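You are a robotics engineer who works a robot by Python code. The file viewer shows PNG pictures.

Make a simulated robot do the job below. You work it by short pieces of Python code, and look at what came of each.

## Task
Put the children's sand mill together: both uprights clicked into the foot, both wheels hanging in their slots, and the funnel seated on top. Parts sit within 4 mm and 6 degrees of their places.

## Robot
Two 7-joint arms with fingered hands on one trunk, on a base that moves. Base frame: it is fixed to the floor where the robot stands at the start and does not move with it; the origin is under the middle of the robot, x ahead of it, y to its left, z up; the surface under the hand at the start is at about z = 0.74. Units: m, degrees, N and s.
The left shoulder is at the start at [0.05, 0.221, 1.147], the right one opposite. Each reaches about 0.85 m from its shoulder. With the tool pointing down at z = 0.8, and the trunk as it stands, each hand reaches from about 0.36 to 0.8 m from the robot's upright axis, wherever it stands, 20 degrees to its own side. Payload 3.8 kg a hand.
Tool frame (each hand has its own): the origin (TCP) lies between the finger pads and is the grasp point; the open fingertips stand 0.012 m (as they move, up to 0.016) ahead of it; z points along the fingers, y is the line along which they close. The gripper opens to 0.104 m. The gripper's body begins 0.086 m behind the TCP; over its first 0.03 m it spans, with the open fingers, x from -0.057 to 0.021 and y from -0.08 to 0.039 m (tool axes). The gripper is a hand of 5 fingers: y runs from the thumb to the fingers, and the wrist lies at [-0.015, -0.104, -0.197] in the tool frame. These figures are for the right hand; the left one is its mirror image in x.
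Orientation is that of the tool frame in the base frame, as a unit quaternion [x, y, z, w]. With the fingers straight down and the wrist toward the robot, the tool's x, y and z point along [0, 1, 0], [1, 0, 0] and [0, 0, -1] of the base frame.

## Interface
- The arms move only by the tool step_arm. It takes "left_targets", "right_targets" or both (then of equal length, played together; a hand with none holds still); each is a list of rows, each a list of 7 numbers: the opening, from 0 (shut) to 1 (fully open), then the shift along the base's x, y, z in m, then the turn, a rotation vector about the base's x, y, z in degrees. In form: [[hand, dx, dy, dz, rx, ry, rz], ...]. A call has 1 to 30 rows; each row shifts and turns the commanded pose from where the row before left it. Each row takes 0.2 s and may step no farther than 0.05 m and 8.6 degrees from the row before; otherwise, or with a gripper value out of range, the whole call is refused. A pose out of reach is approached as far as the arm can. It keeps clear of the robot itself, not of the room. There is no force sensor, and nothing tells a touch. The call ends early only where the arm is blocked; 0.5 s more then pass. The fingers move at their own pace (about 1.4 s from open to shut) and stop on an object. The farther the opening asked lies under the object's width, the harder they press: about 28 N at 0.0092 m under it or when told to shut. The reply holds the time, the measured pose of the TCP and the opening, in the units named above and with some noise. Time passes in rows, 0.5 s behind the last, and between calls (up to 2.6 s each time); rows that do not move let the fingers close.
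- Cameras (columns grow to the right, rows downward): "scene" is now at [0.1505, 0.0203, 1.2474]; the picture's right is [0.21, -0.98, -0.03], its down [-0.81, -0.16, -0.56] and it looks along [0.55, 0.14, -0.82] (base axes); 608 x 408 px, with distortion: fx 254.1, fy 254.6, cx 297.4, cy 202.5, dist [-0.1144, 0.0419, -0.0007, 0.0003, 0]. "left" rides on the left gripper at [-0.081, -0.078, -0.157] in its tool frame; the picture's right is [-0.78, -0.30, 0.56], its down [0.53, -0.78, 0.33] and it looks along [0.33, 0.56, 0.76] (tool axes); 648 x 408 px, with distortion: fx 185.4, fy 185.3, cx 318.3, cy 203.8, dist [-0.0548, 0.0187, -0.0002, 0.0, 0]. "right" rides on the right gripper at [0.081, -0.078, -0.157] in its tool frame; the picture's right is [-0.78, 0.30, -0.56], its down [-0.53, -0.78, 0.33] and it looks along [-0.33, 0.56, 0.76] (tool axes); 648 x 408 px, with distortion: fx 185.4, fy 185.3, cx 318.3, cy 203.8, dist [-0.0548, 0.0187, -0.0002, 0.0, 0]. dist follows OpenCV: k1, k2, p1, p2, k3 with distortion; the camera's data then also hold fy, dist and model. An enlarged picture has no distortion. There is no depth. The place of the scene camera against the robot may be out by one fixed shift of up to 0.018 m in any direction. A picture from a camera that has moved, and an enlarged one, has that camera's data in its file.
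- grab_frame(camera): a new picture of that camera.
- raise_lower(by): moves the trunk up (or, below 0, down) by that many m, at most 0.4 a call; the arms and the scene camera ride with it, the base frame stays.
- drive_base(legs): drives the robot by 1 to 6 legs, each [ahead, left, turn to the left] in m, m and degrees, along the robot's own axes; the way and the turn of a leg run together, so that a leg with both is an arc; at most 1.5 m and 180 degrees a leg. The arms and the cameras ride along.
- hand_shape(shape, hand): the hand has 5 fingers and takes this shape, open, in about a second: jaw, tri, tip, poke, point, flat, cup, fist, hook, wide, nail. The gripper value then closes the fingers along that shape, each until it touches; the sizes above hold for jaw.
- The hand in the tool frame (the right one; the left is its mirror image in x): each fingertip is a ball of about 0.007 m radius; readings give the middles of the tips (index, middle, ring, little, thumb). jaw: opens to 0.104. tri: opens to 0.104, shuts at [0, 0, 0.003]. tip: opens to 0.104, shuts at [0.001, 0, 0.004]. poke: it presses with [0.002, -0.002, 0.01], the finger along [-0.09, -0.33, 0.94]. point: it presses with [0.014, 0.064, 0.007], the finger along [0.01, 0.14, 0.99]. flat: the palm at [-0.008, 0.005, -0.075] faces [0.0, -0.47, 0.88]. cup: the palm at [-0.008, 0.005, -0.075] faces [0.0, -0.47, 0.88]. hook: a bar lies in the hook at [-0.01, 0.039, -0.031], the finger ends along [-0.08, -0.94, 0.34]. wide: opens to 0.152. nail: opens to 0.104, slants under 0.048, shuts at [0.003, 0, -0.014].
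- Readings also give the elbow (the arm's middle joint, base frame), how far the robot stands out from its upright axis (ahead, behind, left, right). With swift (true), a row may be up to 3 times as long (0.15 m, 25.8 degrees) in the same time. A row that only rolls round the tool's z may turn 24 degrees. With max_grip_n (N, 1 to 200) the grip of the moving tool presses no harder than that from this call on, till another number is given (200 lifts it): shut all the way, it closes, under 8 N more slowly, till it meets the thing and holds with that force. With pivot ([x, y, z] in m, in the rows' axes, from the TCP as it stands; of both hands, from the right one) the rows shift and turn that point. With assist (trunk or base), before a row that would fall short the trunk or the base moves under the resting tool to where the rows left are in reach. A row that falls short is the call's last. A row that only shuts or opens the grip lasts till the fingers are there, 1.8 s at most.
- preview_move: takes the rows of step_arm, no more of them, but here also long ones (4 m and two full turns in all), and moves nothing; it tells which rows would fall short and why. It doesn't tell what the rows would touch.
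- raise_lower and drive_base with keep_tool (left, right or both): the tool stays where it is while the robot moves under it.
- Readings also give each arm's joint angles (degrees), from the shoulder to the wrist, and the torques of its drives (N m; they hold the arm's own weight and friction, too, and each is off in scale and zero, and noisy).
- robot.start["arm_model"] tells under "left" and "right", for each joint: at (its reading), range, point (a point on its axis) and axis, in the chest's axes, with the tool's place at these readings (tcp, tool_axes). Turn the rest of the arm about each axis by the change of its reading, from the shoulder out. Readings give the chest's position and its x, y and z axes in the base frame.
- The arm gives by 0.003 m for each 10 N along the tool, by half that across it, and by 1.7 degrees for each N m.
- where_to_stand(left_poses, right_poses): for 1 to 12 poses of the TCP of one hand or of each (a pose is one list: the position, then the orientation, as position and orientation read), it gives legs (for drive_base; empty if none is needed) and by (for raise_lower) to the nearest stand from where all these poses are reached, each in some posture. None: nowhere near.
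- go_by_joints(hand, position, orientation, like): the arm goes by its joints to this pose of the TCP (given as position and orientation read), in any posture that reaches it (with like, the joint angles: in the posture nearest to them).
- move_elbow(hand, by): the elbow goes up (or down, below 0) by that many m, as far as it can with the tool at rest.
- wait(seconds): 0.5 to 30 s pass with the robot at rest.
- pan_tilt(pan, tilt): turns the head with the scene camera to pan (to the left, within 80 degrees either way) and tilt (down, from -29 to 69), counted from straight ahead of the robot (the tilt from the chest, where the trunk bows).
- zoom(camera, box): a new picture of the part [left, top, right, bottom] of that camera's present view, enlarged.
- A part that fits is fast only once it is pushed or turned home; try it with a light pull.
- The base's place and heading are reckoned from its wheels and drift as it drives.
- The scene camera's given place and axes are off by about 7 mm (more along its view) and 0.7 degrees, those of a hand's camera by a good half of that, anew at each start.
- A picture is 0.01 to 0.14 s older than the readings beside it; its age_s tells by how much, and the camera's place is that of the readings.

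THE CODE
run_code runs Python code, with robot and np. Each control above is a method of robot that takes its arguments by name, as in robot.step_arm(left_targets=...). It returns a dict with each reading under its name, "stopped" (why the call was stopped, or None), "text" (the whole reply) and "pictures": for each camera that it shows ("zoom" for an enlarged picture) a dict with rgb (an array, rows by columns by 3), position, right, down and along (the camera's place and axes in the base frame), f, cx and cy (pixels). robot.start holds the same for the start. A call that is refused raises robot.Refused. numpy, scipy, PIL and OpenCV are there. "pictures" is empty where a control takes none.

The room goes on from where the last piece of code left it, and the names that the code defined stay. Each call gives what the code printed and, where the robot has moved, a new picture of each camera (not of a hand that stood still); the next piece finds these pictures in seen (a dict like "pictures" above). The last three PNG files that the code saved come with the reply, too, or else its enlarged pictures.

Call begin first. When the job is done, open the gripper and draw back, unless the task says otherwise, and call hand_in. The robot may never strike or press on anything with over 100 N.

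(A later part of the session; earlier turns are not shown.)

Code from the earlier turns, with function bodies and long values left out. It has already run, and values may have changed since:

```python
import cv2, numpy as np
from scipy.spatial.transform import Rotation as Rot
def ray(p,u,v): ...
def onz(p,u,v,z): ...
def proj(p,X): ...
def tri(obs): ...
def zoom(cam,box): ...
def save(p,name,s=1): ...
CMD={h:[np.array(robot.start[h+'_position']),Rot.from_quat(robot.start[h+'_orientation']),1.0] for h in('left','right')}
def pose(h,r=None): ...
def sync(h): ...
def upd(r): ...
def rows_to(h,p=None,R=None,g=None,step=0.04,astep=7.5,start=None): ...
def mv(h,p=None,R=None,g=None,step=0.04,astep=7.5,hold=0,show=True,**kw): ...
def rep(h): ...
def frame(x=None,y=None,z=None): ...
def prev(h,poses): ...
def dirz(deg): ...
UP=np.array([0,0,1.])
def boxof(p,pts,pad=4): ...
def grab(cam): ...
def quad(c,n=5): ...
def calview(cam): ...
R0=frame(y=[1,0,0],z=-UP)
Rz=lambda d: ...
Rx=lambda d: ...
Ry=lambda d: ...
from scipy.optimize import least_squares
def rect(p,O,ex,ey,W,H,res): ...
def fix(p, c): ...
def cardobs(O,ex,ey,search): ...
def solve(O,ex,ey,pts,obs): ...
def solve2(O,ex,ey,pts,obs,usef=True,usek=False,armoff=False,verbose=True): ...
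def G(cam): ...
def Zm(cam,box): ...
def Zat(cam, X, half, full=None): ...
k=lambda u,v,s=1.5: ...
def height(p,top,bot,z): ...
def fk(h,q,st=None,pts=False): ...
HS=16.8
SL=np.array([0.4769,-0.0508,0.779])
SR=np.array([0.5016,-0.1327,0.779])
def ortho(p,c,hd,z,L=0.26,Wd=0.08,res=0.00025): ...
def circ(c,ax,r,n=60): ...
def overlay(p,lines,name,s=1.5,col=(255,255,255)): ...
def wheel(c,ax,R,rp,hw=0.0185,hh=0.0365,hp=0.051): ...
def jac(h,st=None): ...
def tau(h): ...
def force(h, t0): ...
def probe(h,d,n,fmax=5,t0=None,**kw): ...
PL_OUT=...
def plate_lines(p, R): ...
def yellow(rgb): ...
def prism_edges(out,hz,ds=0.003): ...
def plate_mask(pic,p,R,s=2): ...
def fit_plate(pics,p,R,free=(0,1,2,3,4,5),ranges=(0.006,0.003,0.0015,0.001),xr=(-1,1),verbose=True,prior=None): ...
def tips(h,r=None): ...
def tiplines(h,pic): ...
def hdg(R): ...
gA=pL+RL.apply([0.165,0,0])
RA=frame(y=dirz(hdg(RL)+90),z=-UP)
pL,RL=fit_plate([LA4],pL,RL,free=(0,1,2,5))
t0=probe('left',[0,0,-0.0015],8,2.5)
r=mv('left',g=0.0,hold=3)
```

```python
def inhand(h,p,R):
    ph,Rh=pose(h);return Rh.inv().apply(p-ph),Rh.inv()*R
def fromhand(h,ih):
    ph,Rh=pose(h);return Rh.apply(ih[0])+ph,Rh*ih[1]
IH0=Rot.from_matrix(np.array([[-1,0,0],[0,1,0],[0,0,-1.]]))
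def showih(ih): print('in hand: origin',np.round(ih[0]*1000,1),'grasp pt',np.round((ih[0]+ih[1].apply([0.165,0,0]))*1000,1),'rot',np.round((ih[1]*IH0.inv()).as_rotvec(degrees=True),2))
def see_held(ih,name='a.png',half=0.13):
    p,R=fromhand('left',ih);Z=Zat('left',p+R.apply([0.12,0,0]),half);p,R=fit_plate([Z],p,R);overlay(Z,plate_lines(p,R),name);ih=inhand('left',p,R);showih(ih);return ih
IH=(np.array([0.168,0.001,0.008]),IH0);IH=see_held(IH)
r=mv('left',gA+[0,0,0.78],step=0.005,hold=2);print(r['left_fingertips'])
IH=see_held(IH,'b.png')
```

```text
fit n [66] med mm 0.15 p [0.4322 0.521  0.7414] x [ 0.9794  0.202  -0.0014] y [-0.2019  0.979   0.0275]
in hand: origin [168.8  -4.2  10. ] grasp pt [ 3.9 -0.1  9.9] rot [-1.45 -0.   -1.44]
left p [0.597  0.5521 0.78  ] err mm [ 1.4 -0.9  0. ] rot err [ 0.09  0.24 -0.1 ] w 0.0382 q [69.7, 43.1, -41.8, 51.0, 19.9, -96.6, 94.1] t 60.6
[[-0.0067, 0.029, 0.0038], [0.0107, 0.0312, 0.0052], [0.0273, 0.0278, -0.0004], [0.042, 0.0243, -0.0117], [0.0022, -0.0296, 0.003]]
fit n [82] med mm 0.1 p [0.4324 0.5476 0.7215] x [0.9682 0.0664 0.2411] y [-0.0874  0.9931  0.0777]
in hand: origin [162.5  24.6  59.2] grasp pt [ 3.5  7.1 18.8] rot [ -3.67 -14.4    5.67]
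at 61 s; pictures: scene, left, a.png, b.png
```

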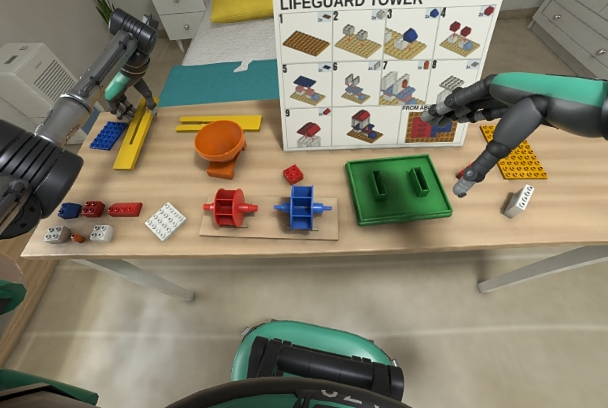

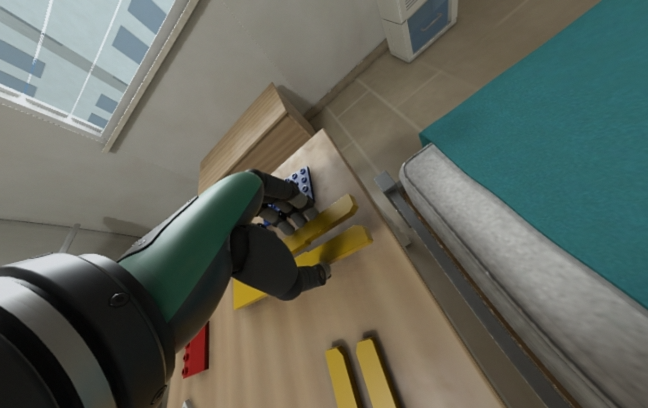

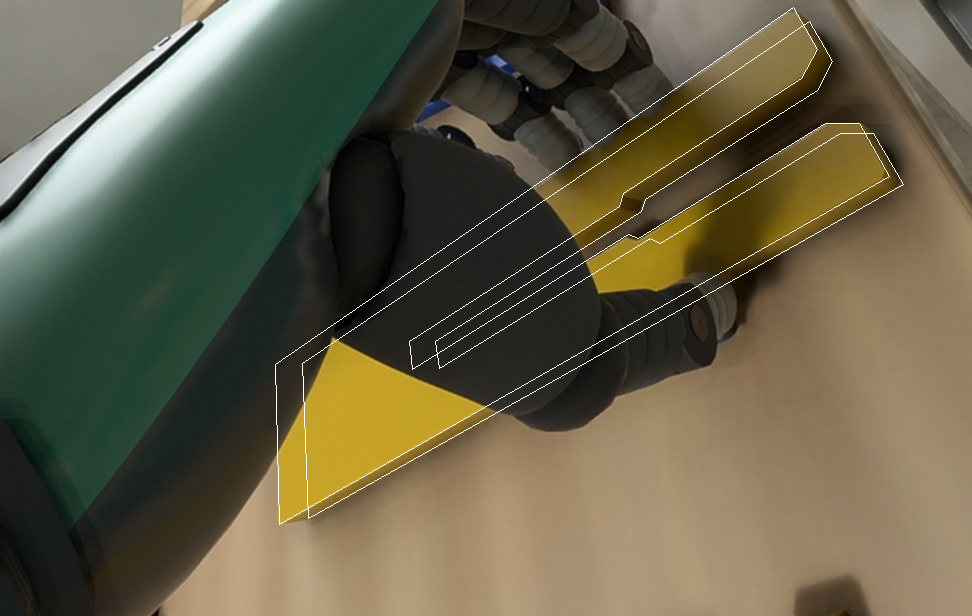

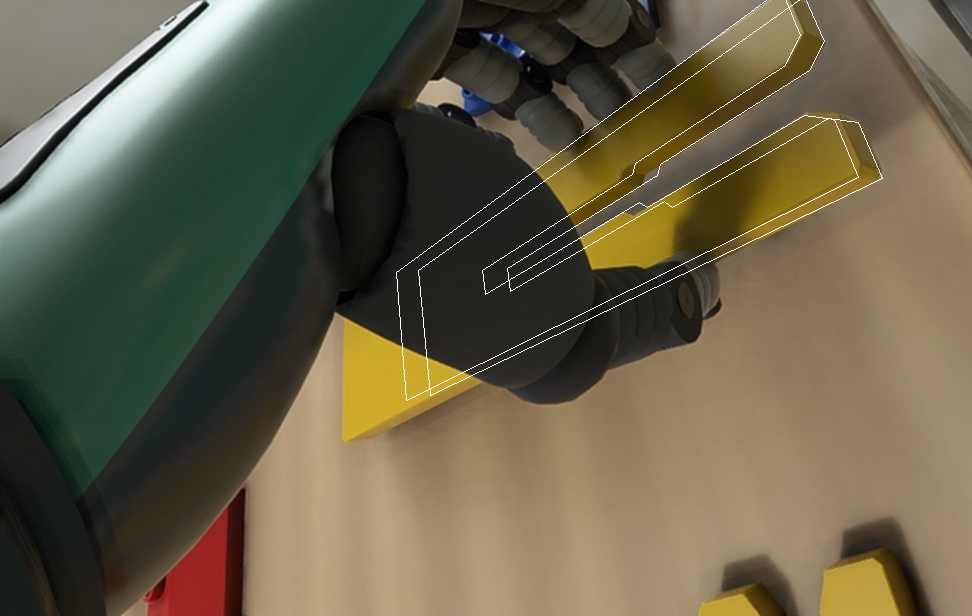

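```python
r=mv('left',gA+[0,0,0.7515],step=0.005,hold=1)
mv('left',g=0.7,hold=1)
mv('left',gA+[0,0,0.80],step=0.02,hold=1)
LA4=Zat('left',pL+RL.apply([0.13,0,0]),0.15)
pL,RL=fit_plate([LA4],[0.432,0.522,0.743],Rz(10.5),free=(0,1,5),ranges=(0.012,0.006,0.003,0.001));overlay(LA4,plate_lines(pL,RL),'a.png')
def P7(p,R): return [float(x) for x in np.r_[p,R.as_quat()]]
RIr=frame(x=UP,y=dirz(HS));RB=frame(x=dirz(98.7),z=-UP);gB=np.array([0.613,0.35,0.751])
ins=[P7(SL+[0,0,0.07],RIr),P7(SR+[0,0,0.07],RIr),P7(SL+[0,0,0.16],RIr)]
for ps in([P7(gB,RB),P7(gB+[0,0,0.15],RB)],[P7(gB,RB),P7(gB+[0,0,0.15],RB)]+ins,ins):
    r=robot.where_to_stand(right_poses=ps);print(r['text'])
```

```text
left p [0.5943 0.554  0.7539] err mm [-1.3  1.   2.4] rot err [ 0.27  0.83 -0.21] w 0.0379 q [68.8, 41.2, -42.2, 47.1, 19.0, -93.5, 94.4] t 62.1
left p [0.5966 0.5558 0.752 ] err mm [1.  2.8 0.5] rot err [0.21 0.25 0.02] w 0.0762 q [68.2, 41.4, -41.9, 47.7, 19.1, -93.2, 95.1] t 64.0
left p [0.5977 0.5544 0.7998] err mm [ 2.1  1.4 -0.2] rot err [0.09 0.24 0.02] w 0.0735 q [70.7, 43.7, -40.6, 52.5, 19.1, -98.9, 92.7] t 65.0
fit n [100] med mm 0.09 p [0.4338 0.5279 0.743 ] x [0.986  0.1668 0.    ] y [-0.1668  0.986   0.    ]
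legs: [[0.075, 0.225, 0.0]]
by: 0.0
legs: [[0.15, 0.15, 0.0]]
by: -0.1
legs: []
by: 0.0
at 65 s; pictures: scene, left, a.png
```

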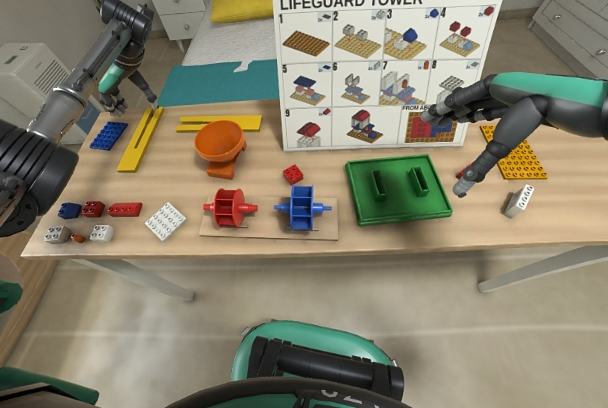

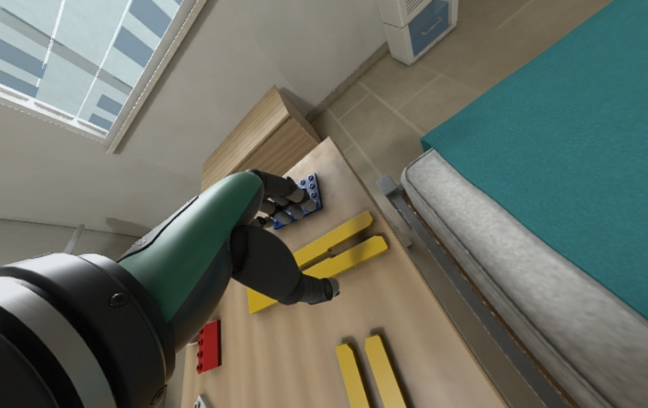

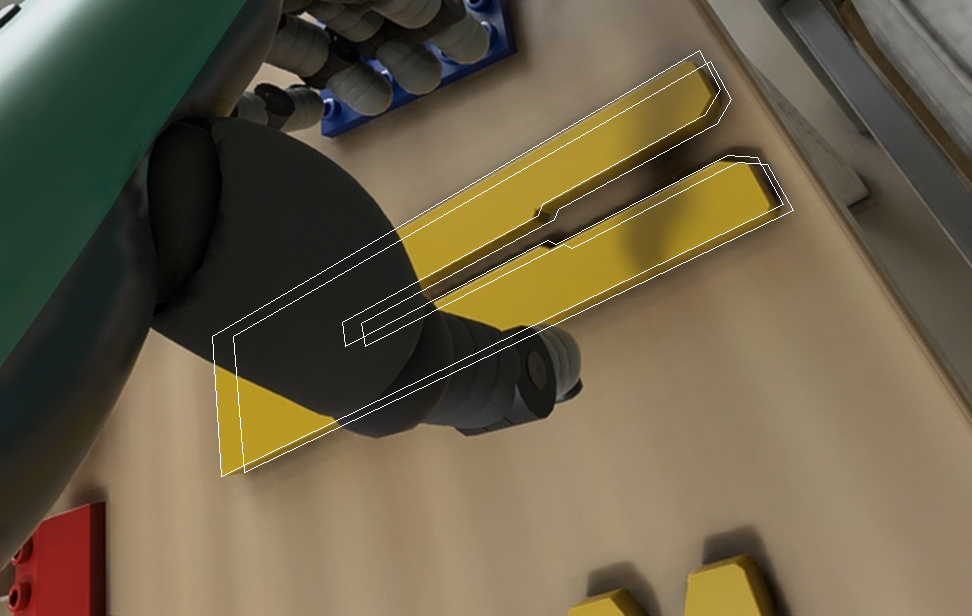

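```python
mv('left',gA+[0,0,0.92],step=0.03);mv('left',[0.45,0.45,1.0],Rz(20)*R0,hold=1)
Sf=G('scene');Rf=G('right')
print('legs',onz(Sf,190,299,0),onz(Sf,481,291,0),'base front',onz(Sf,300,320,0.2),onz(Sf,300,320,0.1),onz(Sf,232,375,0.2),onz(Sf,404,375,0.2))
print('table edge',onz(Sf,22,255,0.739),onz(Sf,600,243,0.739))
save(Zm('left',[330,190,648,408]),'a.png');save(Zm('right',[0,200,330,408]),'b.png')
```

```text
left p [0.5957 0.5527 0.9176] err mm [ 0.1 -0.3 -2.4] rot err [-0.03  0.34  0.02] w 0.0735 q [82.7, 46.0, -41.7, 56.3, 19.1, -110.4, 85.7] t 66.3
left p [0.452  0.4516 0.9999] err mm [ 2.   1.6 -0.1] rot err [ 0.44 -0.17 -0.46] w 0.0735 q [60.1, 109.1, -33.9, 119.6, 84.7, -67.4, 41.1] t 69.1
legs [0.2303 0.6043 0.    ] [ 0.5213 -0.7054  0.    ] base front [0.2412 0.0784 0.2   ] [0.2472 0.0831 0.1   ] [0.0178 0.2683 0.2   ] [ 0.1358 -0.2973  0.2   ]
table edge [0.1984 0.6361 0.739 ] [ 0.4418 -0.477   0.739 ]
at 69 s; pictures: scene, left, a.png, b.png
```

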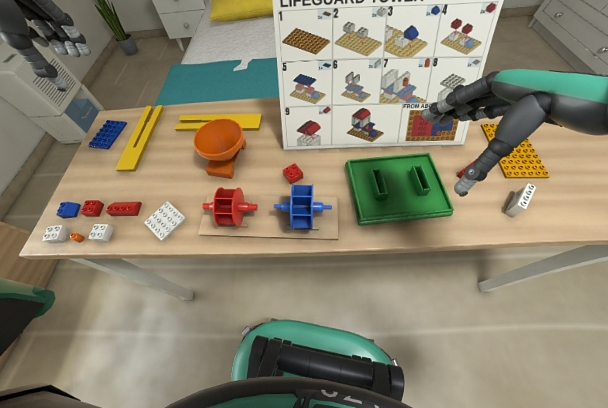

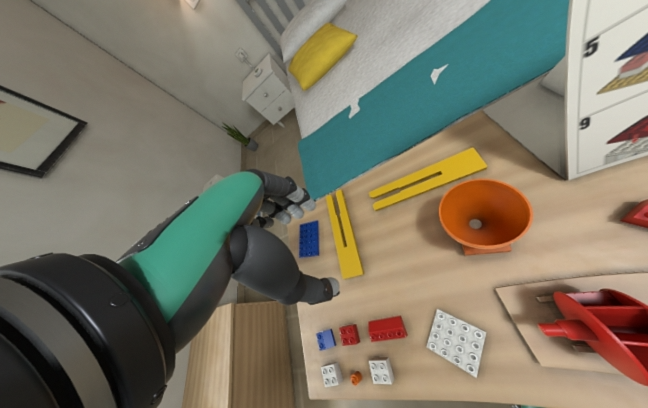

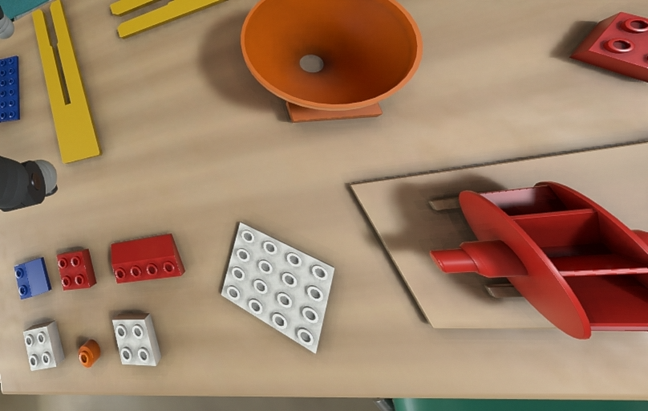

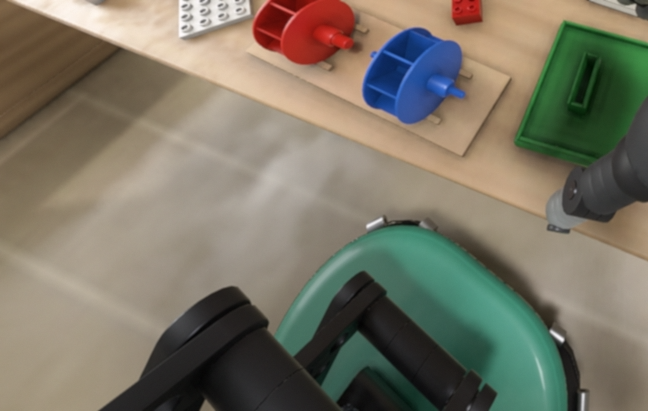

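```python
def rel(stand,poses):
    x,y,a=stand;return [(Rz(-a).apply(np.array(p)-[x,y,0]),Rz(-a)*R) for p,R in poses]
def prevq(h,poses):
    st=list(CMD[h]);rows=[]
    for p,R in poses:
        rr,st=rows_to(h,p,R,None,step=10,astep=1000,start=st);rows+=rr
    return robot.preview_move(**{h+'_targets':rows})['text'].split('\n')[0]
path=[(gB+[0,0,0.2],RB),(gB,RB),(gB+[0,0,0.2],RB),([0.48,0.1,1.0],Rz(HS)*Rx(45)*R0),(SL+[0,0,0.17],RIr),(SL+[0,0,0.07],RIr),(SR+[0,0,0.07],RIr)]
for st in[(0.03,0.22,0),(0.03,0.22,12),(0.05,0.2,12),(0.05,0.15,15),(0.05,0.1,20),(0.06,0.05,25),(0,0,35)]:
    print(st,prevq('right',rel(st,path)))
```

```text
(0.03, 0.22, 0) every row is in reach
(0.03, 0.22, 12) every row is in reach
(0.05, 0.2, 12) every row is in reach
(0.05, 0.15, 15) every row is in reach
(0.05, 0.1, 20) right hand would fall short: row 4, 5 (row 4: joint 4 at its end (1 is at the shoulder); short by 0.024 m and 4.0 degrees; another posture of the arm reaches the last pose; with assist the robot looks for a place from which the rows are in reach)
(0.06, 0.05, 25) right hand would fall short: row 4, 5, 6, 7 (row 4: joint 4 at its end (1 is at the shoulder); short by 0.045 m and 7.0 degrees; another posture of the arm reaches the last pose; with assist the robot looks for a place from which the rows are in reach)
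(0, 0, 35) right hand would fall short: row 5 (row 5: joint 4 at its end (1 is at the shoulder); short by 0.156 m and 45.0 degrees; another posture of the arm reaches the last pose; with assist the robot looks for a place from which the rows are in reach)
at 69 s; pictures: scene
```

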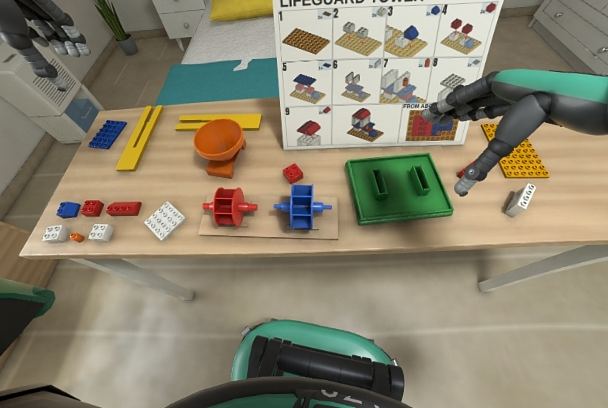

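```python
Lf=G('left')
r=upd(robot.pan_tilt(pan=70,tilt=40));Sl=G('scene');save(Sl,'a.png',1.5);save(Lf,'b.png',1.5)
r=upd(robot.pan_tilt(pan=12.1,tilt=47.7));print(r['stands out'],r['left_elbow'])
```

```text
[0.519, 0.319, 0.572, 0.562] [0.0329, 0.5048, 1.156]
at 72 s; pictures: scene, a.png, b.png
```

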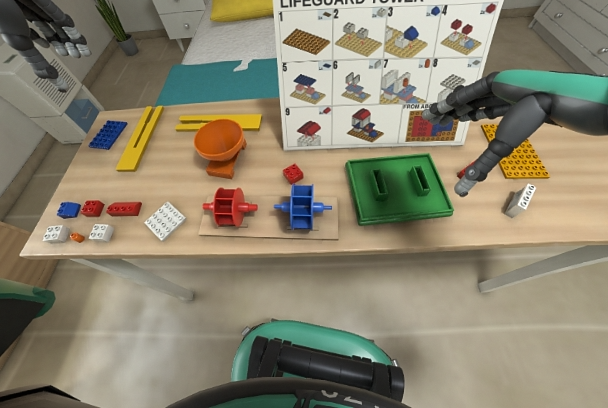

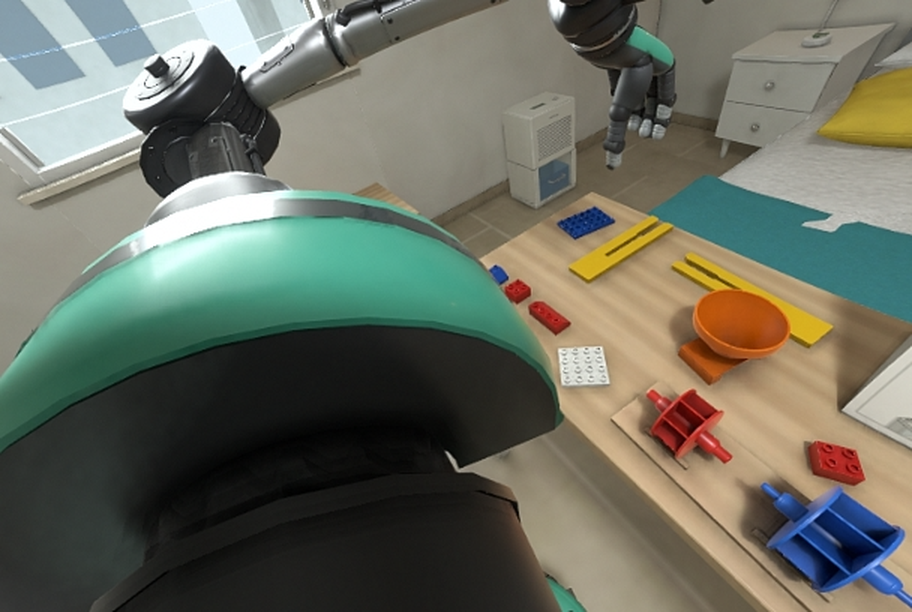

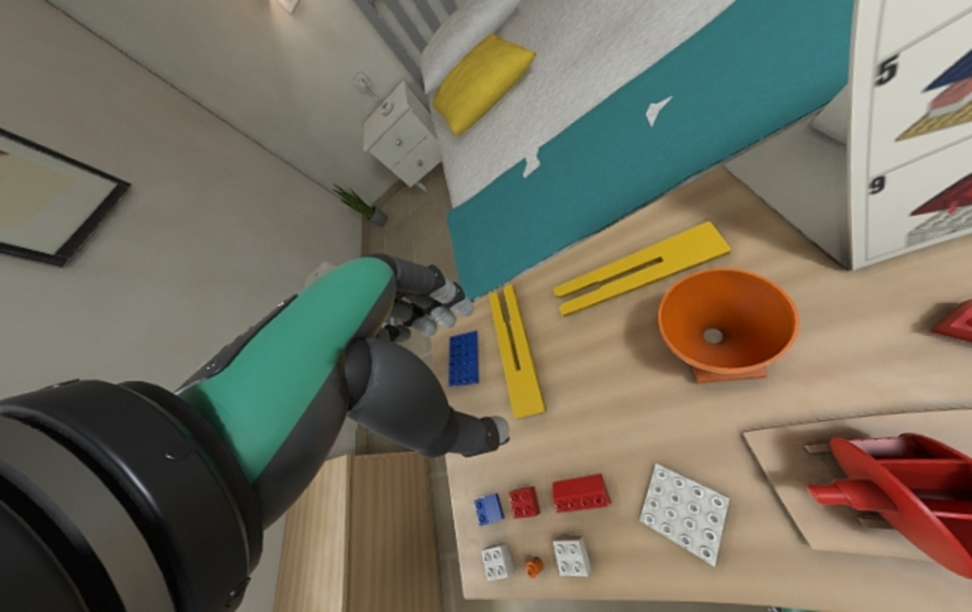

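```python
print('cabinet corner',tri([(Sl,*k(378,183)),(Lf,*k(296,458))]), onz(Lf,*k(440,453),0))
mv('right',[0.40,-0.15,1.0],Rz(14)*Rx(30)*R0)
r=upd(robot.drive_base(legs=[[0.03,0.22,0],[0,0,12]]));print(r['text'])
sync('left');sync('right')
```

```text
cabinet corner (array([0.2731, 2.2141, 0.264 ]), [0.009, 0.009]) [0.3189 1.3397 0.    ]
right p [ 0.4002 -0.149   0.9979] err mm [ 0.2  1.  -2.1] rot err [-0.05  0.19  0.01] w 0.1035 q [45.8, 88.8, -14.9, 139.1, 100.4, -56.6, 47.9] t 73.3
time_s: 75.8
left_position: [0.3811, 0.7609, 1.0007]
left_orientation: [0.489, 0.872, 0.002, -0.002]
left_gripper_width: 0.0735
left_shape: jaw
left_fingertips: [[-0.0066, 0.0427, 0.004], [0.0113, 0.0429, 0.0031], [0.0263, 0.0435, -0.0002], [0.0415, 0.0446, -0.0138], [0.0006, -0.0445, 0.0029]]
left_joint angles: [60.1, 109.3, -34.1, 119.7, 84.7, -67.2, 41.2]
left_joint torques: [4.03, 4.54, 6.3, -2.48, -0.54, 0.4, 0.05]
left_elbow: [-0.0441, 0.7254, 1.1542]
right_position: [0.4528, 0.1624, 0.9981]
right_orientation: [0.514, 0.818, 0.136, -0.221]
right_gripper_width: 0.1035
right_shape: jaw
right_fingertips: [[0.0058, 0.0575, 0.0032], [-0.0112, 0.059, 0.0038], [-0.0269, 0.059, -0.0004], [-0.0432, 0.0579, -0.0186], [0.0001, -0.0596, 0.0018]]
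right_joint angles: [46.0, 88.7, -14.9, 139.0, 100.5, -56.8, 47.8]
right_joint torques: [4.69, 10.27, 4.91, -1.15, -0.15, 0.7, -0.04]
right_elbow: [0.2359, -0.2557, 1.0811]
trunk travel left (down, up): [-0.165, 0.291]
robot x, y, heading: [0.0259, 0.2276, 11.8]
stands out: [0.519, 0.367, 0.572, 0.581]
chest position: [0.0631, 0.2328, 1.0887]
chest axes: [[0.9551, 0.1978, -0.2204], [-0.2027, 0.9792, 0.0002], [0.2159, 0.0445, 0.9754]]
head pan, tilt: [12.2, 47.6]
at 76 s; pictures: scene, right, left
```

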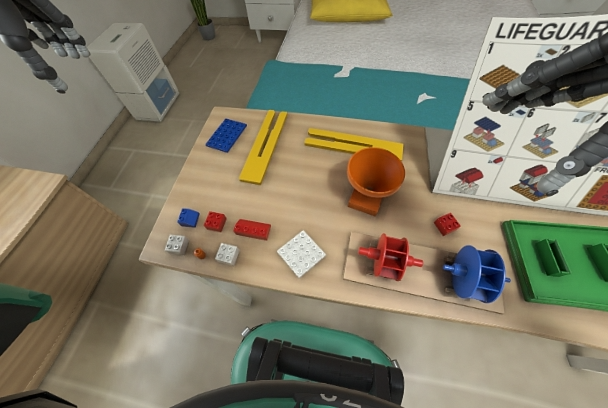

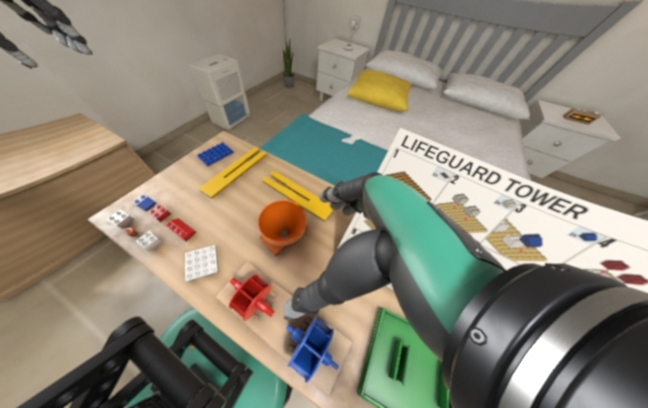

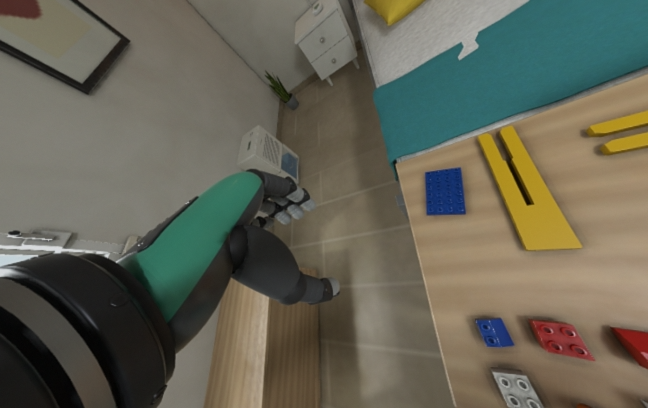

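```python
SBn=Zat('scene',[0.58,0.33,0.76],0.14);RBn=Zat('right',[0.58,0.33,0.76],0.15)
pB0=np.array([0.632,0.241,0.744]);RB0=Rz(99)
pBs,RBs=fit_plate([SBn],pB0,RB0,free=(0,1,5),ranges=(0.02,0.012,0.006,0.003,0.001))
pBr,RBr=fit_plate([RBn],pBs,RBs,free=(0,1,5),ranges=(0.012,0.006,0.003,0.001))
overlay(SBn,plate_lines(pBs,RBs),'a.png');overlay(RBn,plate_lines(pBr,RBr),'b.png')
```

```text
fit n [170] med mm 0.28 p [0.6281 0.245  0.744 ] x [-0.1487  0.9889  0.    ] y [-0.9889 -0.1487  0.    ]
fit n [235] med mm 0.32 p [0.6302 0.245  0.744 ] x [-0.1512  0.9885  0.    ] y [-0.9885 -0.1512  0.    ]
at 76 s; pictures: a.png, b.png
```

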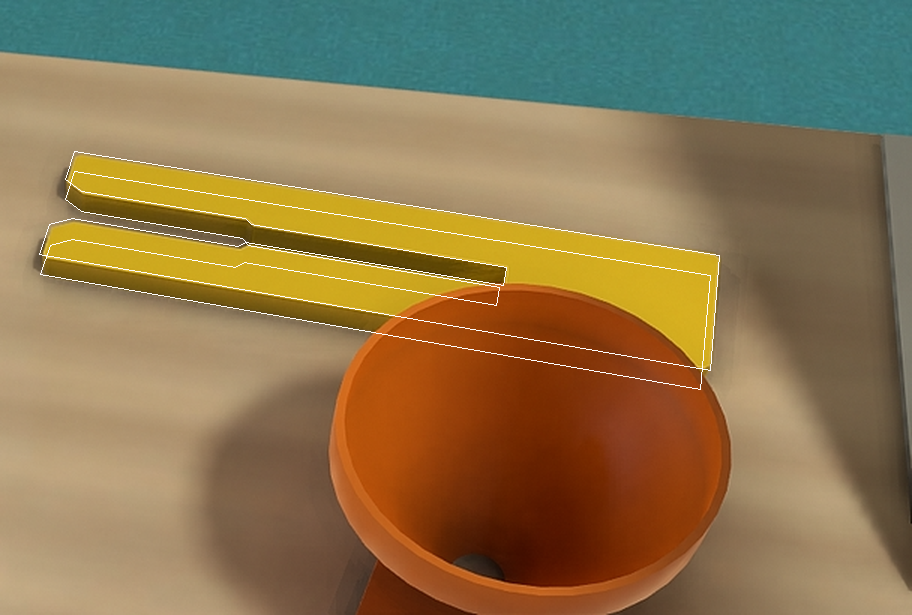

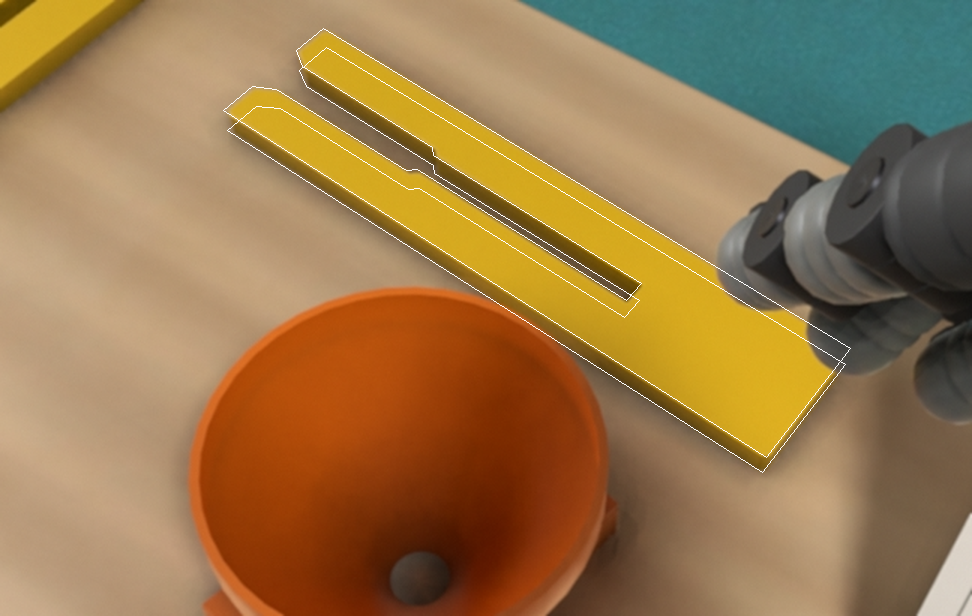

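```python
PL_OUT=PL_OUT*0.992;PE,PT=prism_edges(PL_OUT,0.0049)
def fit_rim(obs,x0):
    def f(x):
        return np.array([np.linalg.norm(onz(p,*uv,x[2])[:2]-x[:2])-x[3] for p,uv in obs])*1000
    s=least_squares(f,x0);print('rim',s.x,np.round(s.fun,1));return s.x
ob=[(SBn,k(*a)) for a in[(520,284),(730,455),(335,440),(400,316),(660,330),(545,594),(400,547),(680,558)]]+[(RBn,k(*a)) for a in[(410,288),(191,475),(603,450),(250,345),(540,340),(228,578),(560,578)]]
rim=fit_rim(ob,[0.5,0.29,0.81,0.053])
pB,RBp=fit_plate([SBn,RBn],pBr,RBr,free=(0,1,5))
gB=pB+RBp.apply([0.108,0,0]);print(gB);RB=frame(x=dirz(hdg(RBp)),z=-UP)
print('funnel rim centre in tool',RB.inv().apply(rim[:3]-[gB[0],gB[1],0.751]))
```

```text
rim [0.5059 0.2886 0.8137 0.0517] [ 0.6  0.   0.8 -0.3  1.3 -0.6  1.2  0.1  0.  -0.9 -0.5  0.4 -2.  -1.   0.8]
fit n [163, 234] med mm 0.61 p [0.6298 0.2453 0.744 ] x [-0.1493  0.9888  0.    ] y [-0.9888 -0.1493  0.    ]
[0.6137 0.352  0.744 ]
funnel rim centre in tool [-0.0466 -0.1161 -0.0627]
at 76 s; pictures: none, as the robot has not moved
```

```python
gB[2]=0
print(prevq('right',[(gB+[0,0,0.92],RB),(gB+[0,0,0.75],RB)]))
mv('right',gB+[0,0,0.92],RB,g=0.7)
mv('right',gB+[0,0,0.80],step=0.025,hold=1)
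Zr=Zat('right',pB+RBp.apply([0.12,0,0]),0.14)
pB,RBp=fit_plate([Zr],pB,RBp,free=(0,1,5),ranges=(0.012,0.006,0.003,0.001));p,R=pose('right');print('grasp point in tool',R.inv().apply(pB+RBp.apply([0.108,0,0])-p),hdg(RBp))
_=fit_plate([Zr],pB,RBp,free=(0,1,2,5))
overlay(Zr,plate_lines(pB,RBp)+tiplines('right',Zr),'a.png')
```

```text
every row is in reach
right p [0.6133 0.3493 0.9231] err mm [-0.4 -2.7  3.1] rot err [-0.31 -0.19 -0.15] w 0.0735 q [86.5, 18.1, -64.7, 93.1, 39.5, -95.9, 63.5] t 77.8
right p [0.6143 0.3508 0.8015] err mm [ 0.6 -1.2  1.5] rot err [-0.14 -0.34  0.01] w 0.0735 q [77.2, 19.9, -72.8, 91.1, 31.4, -83.9, 68.5] t 79.3
fit n [138] med mm 0.17 p [0.6294 0.2453 0.744 ] x [-0.1502  0.9887  0.    ] y [-0.9887 -0.1502  0.    ]
grasp point in tool [ 0.0016 -0.0013  0.0575] 98.63897074023207
fit n [140] med mm 0.16 p [0.6292 0.2452 0.7443] x [-0.1501  0.9887  0.    ] y [-0.9887 -0.1501  0.    ]
at 79 s; pictures: scene, right, a.png
```

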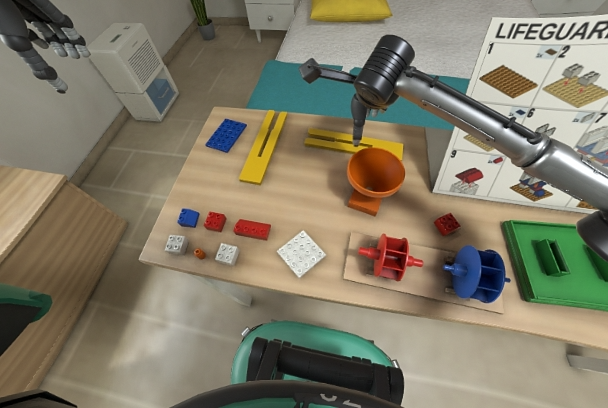

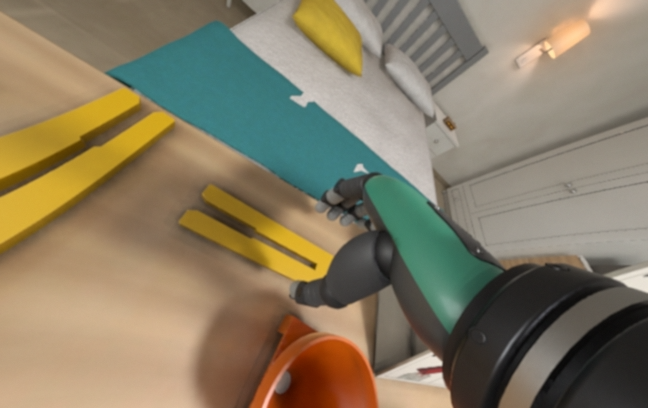

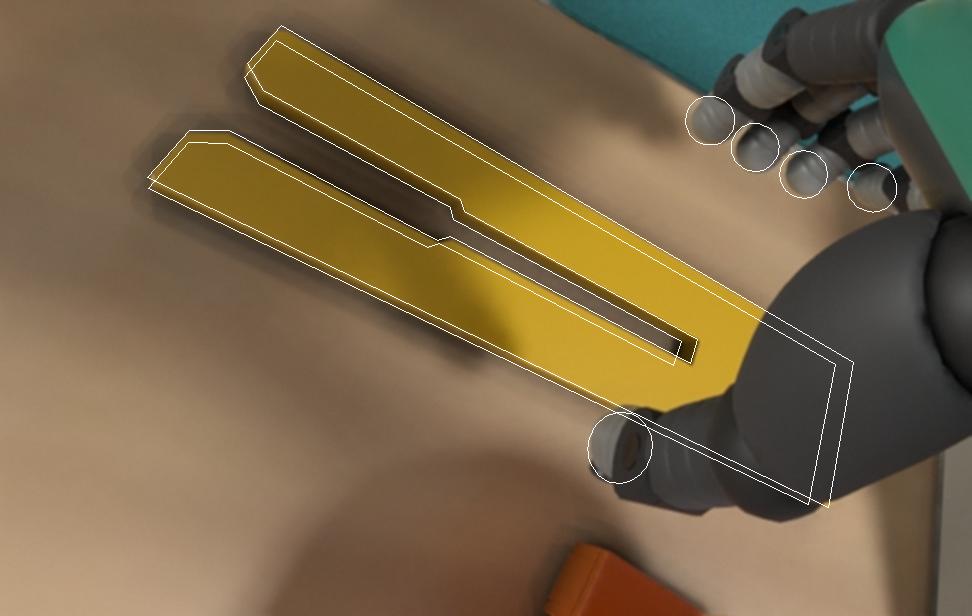

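```python
gB=pB+RBp.apply([0.108,0,0]);gB[2]=0;RB=frame(x=dirz(hdg(RBp)),z=-UP)*Rx(-1)
mv('right',gB+[0,0,0.772],RB,g=0.66,step=0.012,hold=1)
Zr=Zat('right',pB+RBp.apply([0.13,0,0]),0.11);pp,RR=fit_plate([Zr],pB,RBp,free=(0,1,5))
if np.linalg.norm(pp-pB)<0.005:
    mv('right',gB+[0,0,0.756],step=0.008,hold=1)
    t0=probe('right',[0,0,-0.0015],8,2.5)
```

```text
right p [0.6139 0.3532 0.7731] err mm [0.8 1.2 1.1] rot err [ 0.07  0.19 -0.04] w 0.0717 q [74.6, 19.7, -74.2, 90.0, 28.2, -81.0, 69.8] t 80.3
fit n [134] med mm 0.21 p [0.6279 0.2448 0.744 ] x [-0.1516  0.9884  0.    ] y [-0.9884 -0.1516  0.    ]
right p [0.6147 0.351  0.7569] err mm [ 1.6 -1.   0.9] rot err [ 0.09  0.03 -0.04] w 0.0717 q [73.3, 19.5, -74.8, 89.0, 26.8, -79.4, 70.2] t 81.8
cmd [0.6131 0.352  0.7545] err [ 1.8 -0.9  2.3] rot [ 0.1  0.  -0. ] F [0. 0. 0.] w 0.0717
cmd [0.6131 0.352  0.753 ] err [ 1.  -2.1  1.8] rot [ 0.1  0.2 -0. ] F [-0.4 -0.5  0.8] w 0.0717
cmd [0.6131 0.352  0.7515] err [-0.4 -0.8 -0.1] rot [ 0.1  0.  -0. ] F [-0.7 -1.6  1.2] w 0.0717
cmd [0.6131 0.352  0.75  ] err [-0.  -0.6  1. ] rot [ 0.1  0.  -0. ] F [-0.1  0.1 -1.2] w 0.0718
cmd [0.6131 0.352  0.7485] err [ 0.1 -0.6  2.4] rot [ 0.1  0.2 -0. ] F [-0.9 -0.3 -1.6] w 0.0674
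cmd [0.6131 0.352  0.747 ] err [ 0.5 -0.4  4.2] rot [0.1 0.3 0.1] F [-0.   0.9 -4.4] w 0.0705
at 85 s; pictures: scene, right, 226_zoom.png
```

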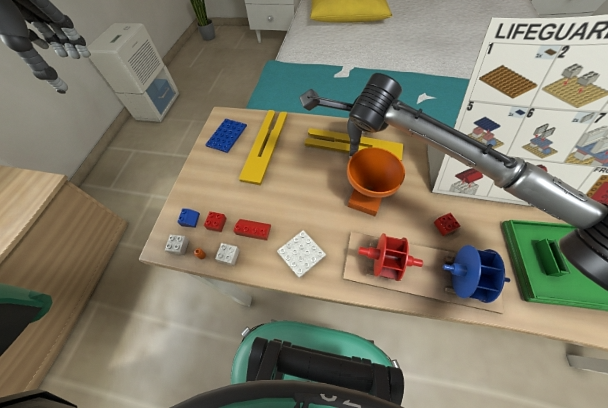

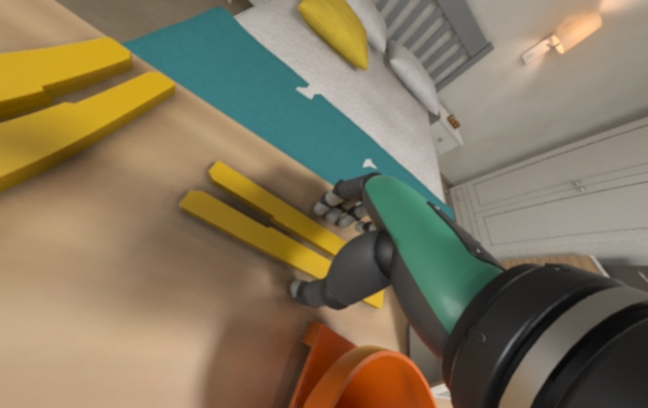

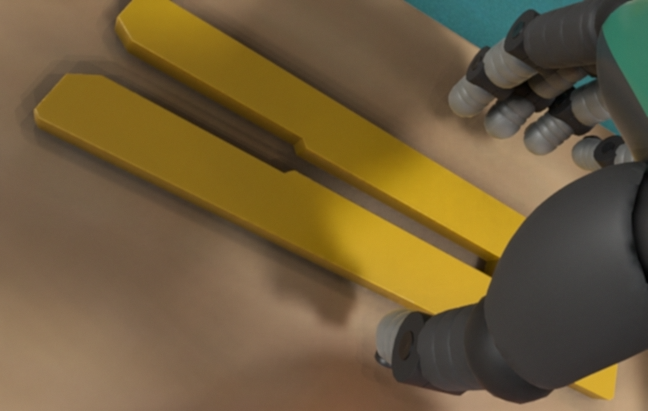

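```python
def showih(ih,s=0.108): print('in hand: origin',np.round(ih[0]*1000,1),'grasp pt',np.round((ih[0]+ih[1].apply([s,0,0]))*1000,1),'rot',np.round((ih[1]*IHR.inv()).as_rotvec(degrees=True),2))
IHR=Rx(180)
def see_held(h,ih,name='a.png',half=0.14,extra=()):
    p,R=fromhand(h,ih);pics=[Zat(c,p+R.apply([0.11,0,0]),half) for c in (h,)+tuple(extra)];p,R=fit_plate(pics,p,R)
    for i,Z in enumerate(pics): overlay(Z,plate_lines(p,R),f'{i}'+name)
    ih=inhand(h,p,R);showih(ih);return ih
mv('right',gB+[0,0,0.7492])
r=mv('right',g=0.5,hold=1);print(r['right_fingertips'])
r=mv('right',g=0.0,hold=3);print(r['right_fingertips'])
IH=see_held('right',inhand('right',pB,RBp),'a.png')
r=mv('right',gB+[0,0,0.78],step=0.005,hold=2);print(r['right_fingertips'])
IH=see_held('right',IH,'b.png')
```

```text
right p [0.6134 0.3502 0.7509] err mm [ 0.3 -1.8  1.7] rot err [0.15 0.28 0.12] w 0.0687 q [72.7, 19.5, -74.8, 88.6, 26.6, -78.9, 70.0] t 85.6
right p [0.6133 0.351  0.7528] err mm [ 0.2 -1.   3.6] rot err [-0.    0.11 -0.04] w 0.0522 q [72.7, 19.5, -74.8, 88.6, 26.4, -78.9, 70.2] t 87.1
[[0.0056, 0.0344, 0.0038], [-0.0116, 0.0329, 0.0034], [-0.0276, 0.0328, 0.0002], [-0.0432, 0.0361, -0.0122], [0.0009, -0.035, 0.0032]]
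right p [0.6129 0.3509 0.7527] err mm [-0.2 -1.1  3.5] rot err [-0.    0.11 -0.2 ] w 0.0381 q [72.7, 19.5, -74.9, 88.7, 26.3, -79.0, 70.3] t 88.8
[[0.0066, 0.027, 0.0038], [-0.0113, 0.0266, 0.0043], [-0.0269, 0.0259, -0.0001], [-0.0429, 0.0232, -0.0113], [0.0014, -0.0312, 0.0031]]
fit n [131] med mm 0.14 p [0.6229 0.2448 0.745 ] x [-0.1002  0.9949 -0.0147] y [-0.9941 -0.1007 -0.0393]
in hand: origin [-106.4   -5.8    7.6] grasp pt [ 1.5 -0.8  9.3] rot [-1.34 -0.93  2.66]
right p [0.6128 0.3531 0.7821] err mm [-0.3  1.1  2.1] rot err [ 0.09  0.03 -0.04] w 0.0369 q [75.5, 19.7, -73.9, 90.5, 28.9, -81.9, 69.7] t 90.7
[[0.0066, 0.027, 0.0038], [-0.0097, 0.0281, 0.0053], [-0.0271, 0.0236, -0.0006], [-0.0429, 0.0232, -0.0113], [-0.001, -0.0314, 0.0027]]
fit n [136] med mm 0.12 p [0.6298 0.2492 0.7571] x [-0.1523  0.9808  0.1215] y [-0.9883 -0.1502 -0.0261]
in hand: origin [-105.3    0.9   24.8] grasp pt [ 1.9  0.7 11.9] rot [-0.51  6.89 -0.08]
at 91 s; pictures: scene, right, 0a.png, 0b.png
```

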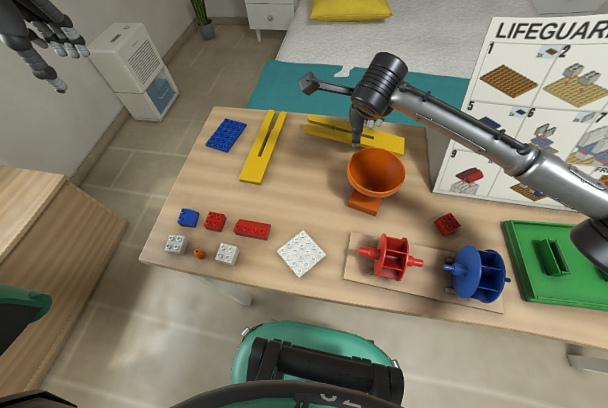

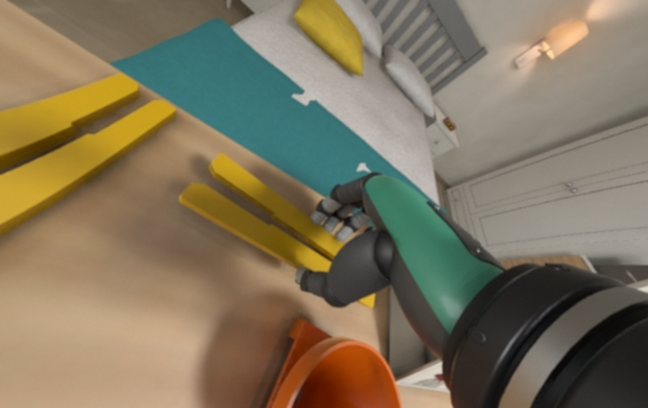

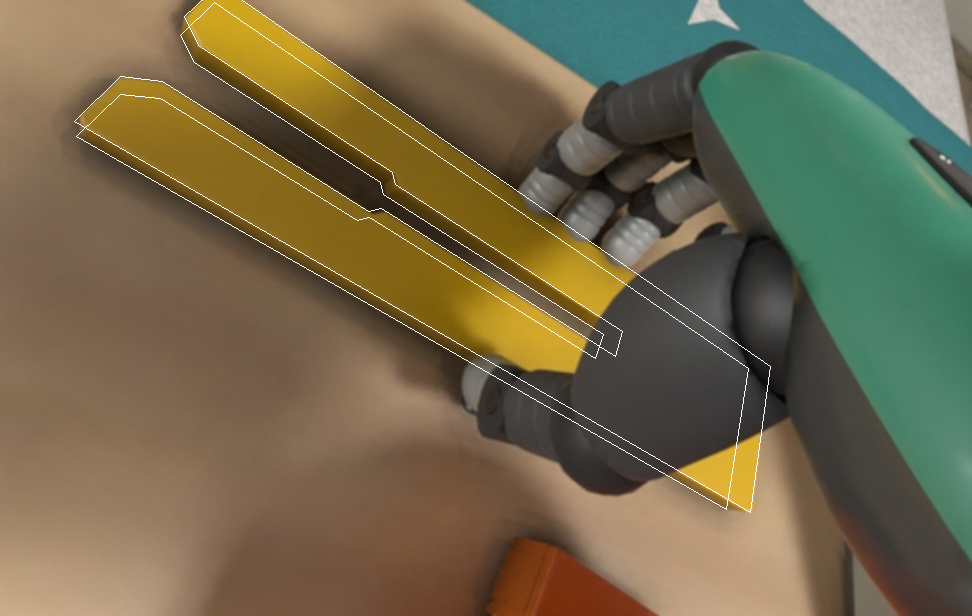

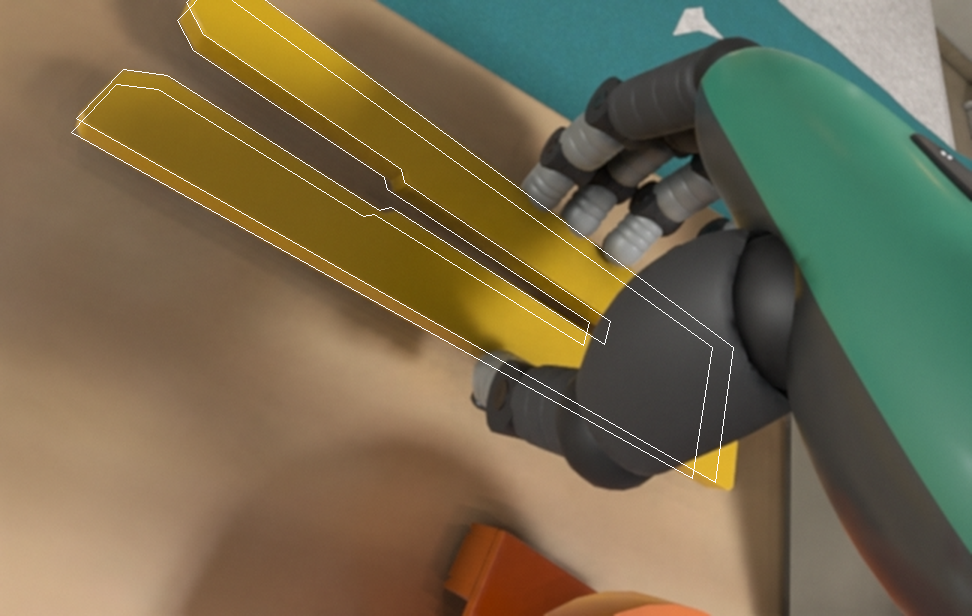

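```python
CAMT={'left':(np.array([-0.081,-0.0775,-0.157]),np.array([0.334,0.555,0.762])),'right':(np.array([0.082,-0.0775,-0.157]),np.array([-0.334,0.555,0.762]))}
Ro=frame(x=-UP,y=dirz(-35))*Ry(20);po=np.array([0.50,0.60,0.86])
print(Ro.as_matrix(),'cam',po+Ro.apply(CAMT['left'][0]),Ro.apply(CAMT['left'][1]),'wrist',po+Ro.apply([0.015,-0.104,-0.197]))
Ro2=Rz(-35)*Rx(-60)*R0;po2=np.array([0.55,0.60,0.86])
print(Ro2.as_matrix(),'cam',po2+Ro2.apply(CAMT['left'][0]),Ro2.apply(CAMT['left'][1]),'wrist',po2+Ro2.apply([0.015,-0.104,-0.197]))
print(prevq('left',[(po2+[0,0,0.1],Ro2),(po2,Ro2)]))
Ro3=Rz(-10)*Rx(-65)*R0;po3=np.array([0.60,0.58,0.86])
print('cam',po3+Ro3.apply(CAMT['left'][0]),Ro3.apply(CAMT['left'][1]),'wrist',po3+Ro3.apply([0.015,-0.104,-0.197]))
print(prevq('left',[(po3+[0,0,0.1],Ro3),(po3,Ro3)]))
IH=see_held('right',IH,'b.png',extra=('scene',))
```

```text
[[ 0.1962  0.8192 -0.539 ]
 [ 0.2802 -0.5736 -0.7698]
 [-0.9397  0.     -0.342 ]] cam [0.5052 0.7426 0.9898] [ 0.1094 -0.8113 -0.5745] wrist [0.5239 0.8155 0.9133]
[[ 0.2868  0.8192 -0.4967]
 [ 0.4096 -0.5736 -0.7094]
 [-0.866   0.     -0.5   ]] cam [0.5413 0.7227 1.0086] [ 0.1719 -0.7221 -0.6703] wrist [0.567  0.8055 0.9455]
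left hand would fall short: row 2 (row 2: the arm is stretched; short by 0.035 m and 0.0 degrees; the last pose is in reach with the trunk moved by -0.1 m; with assist the robot looks for a place from which the rows are in reach)
cam [0.5424 0.6999 0.9998] [ 0.4512 -0.6375 -0.6247] wrist [0.5297 0.7801 0.9297]
every row is in reach
fit n [131, 165] med mm 0.17 p [0.6261 0.2479 0.7644] x [-0.1373  0.9861  0.0933] y [-0.99   -0.1396  0.0193]
in hand: origin [-106.1   -2.9   17.5] grasp pt [ 1.5 -1.4  7.6] rot [2.06 5.27 0.67]
at 91 s; pictures: scene, 0b.png, 1b.png
```

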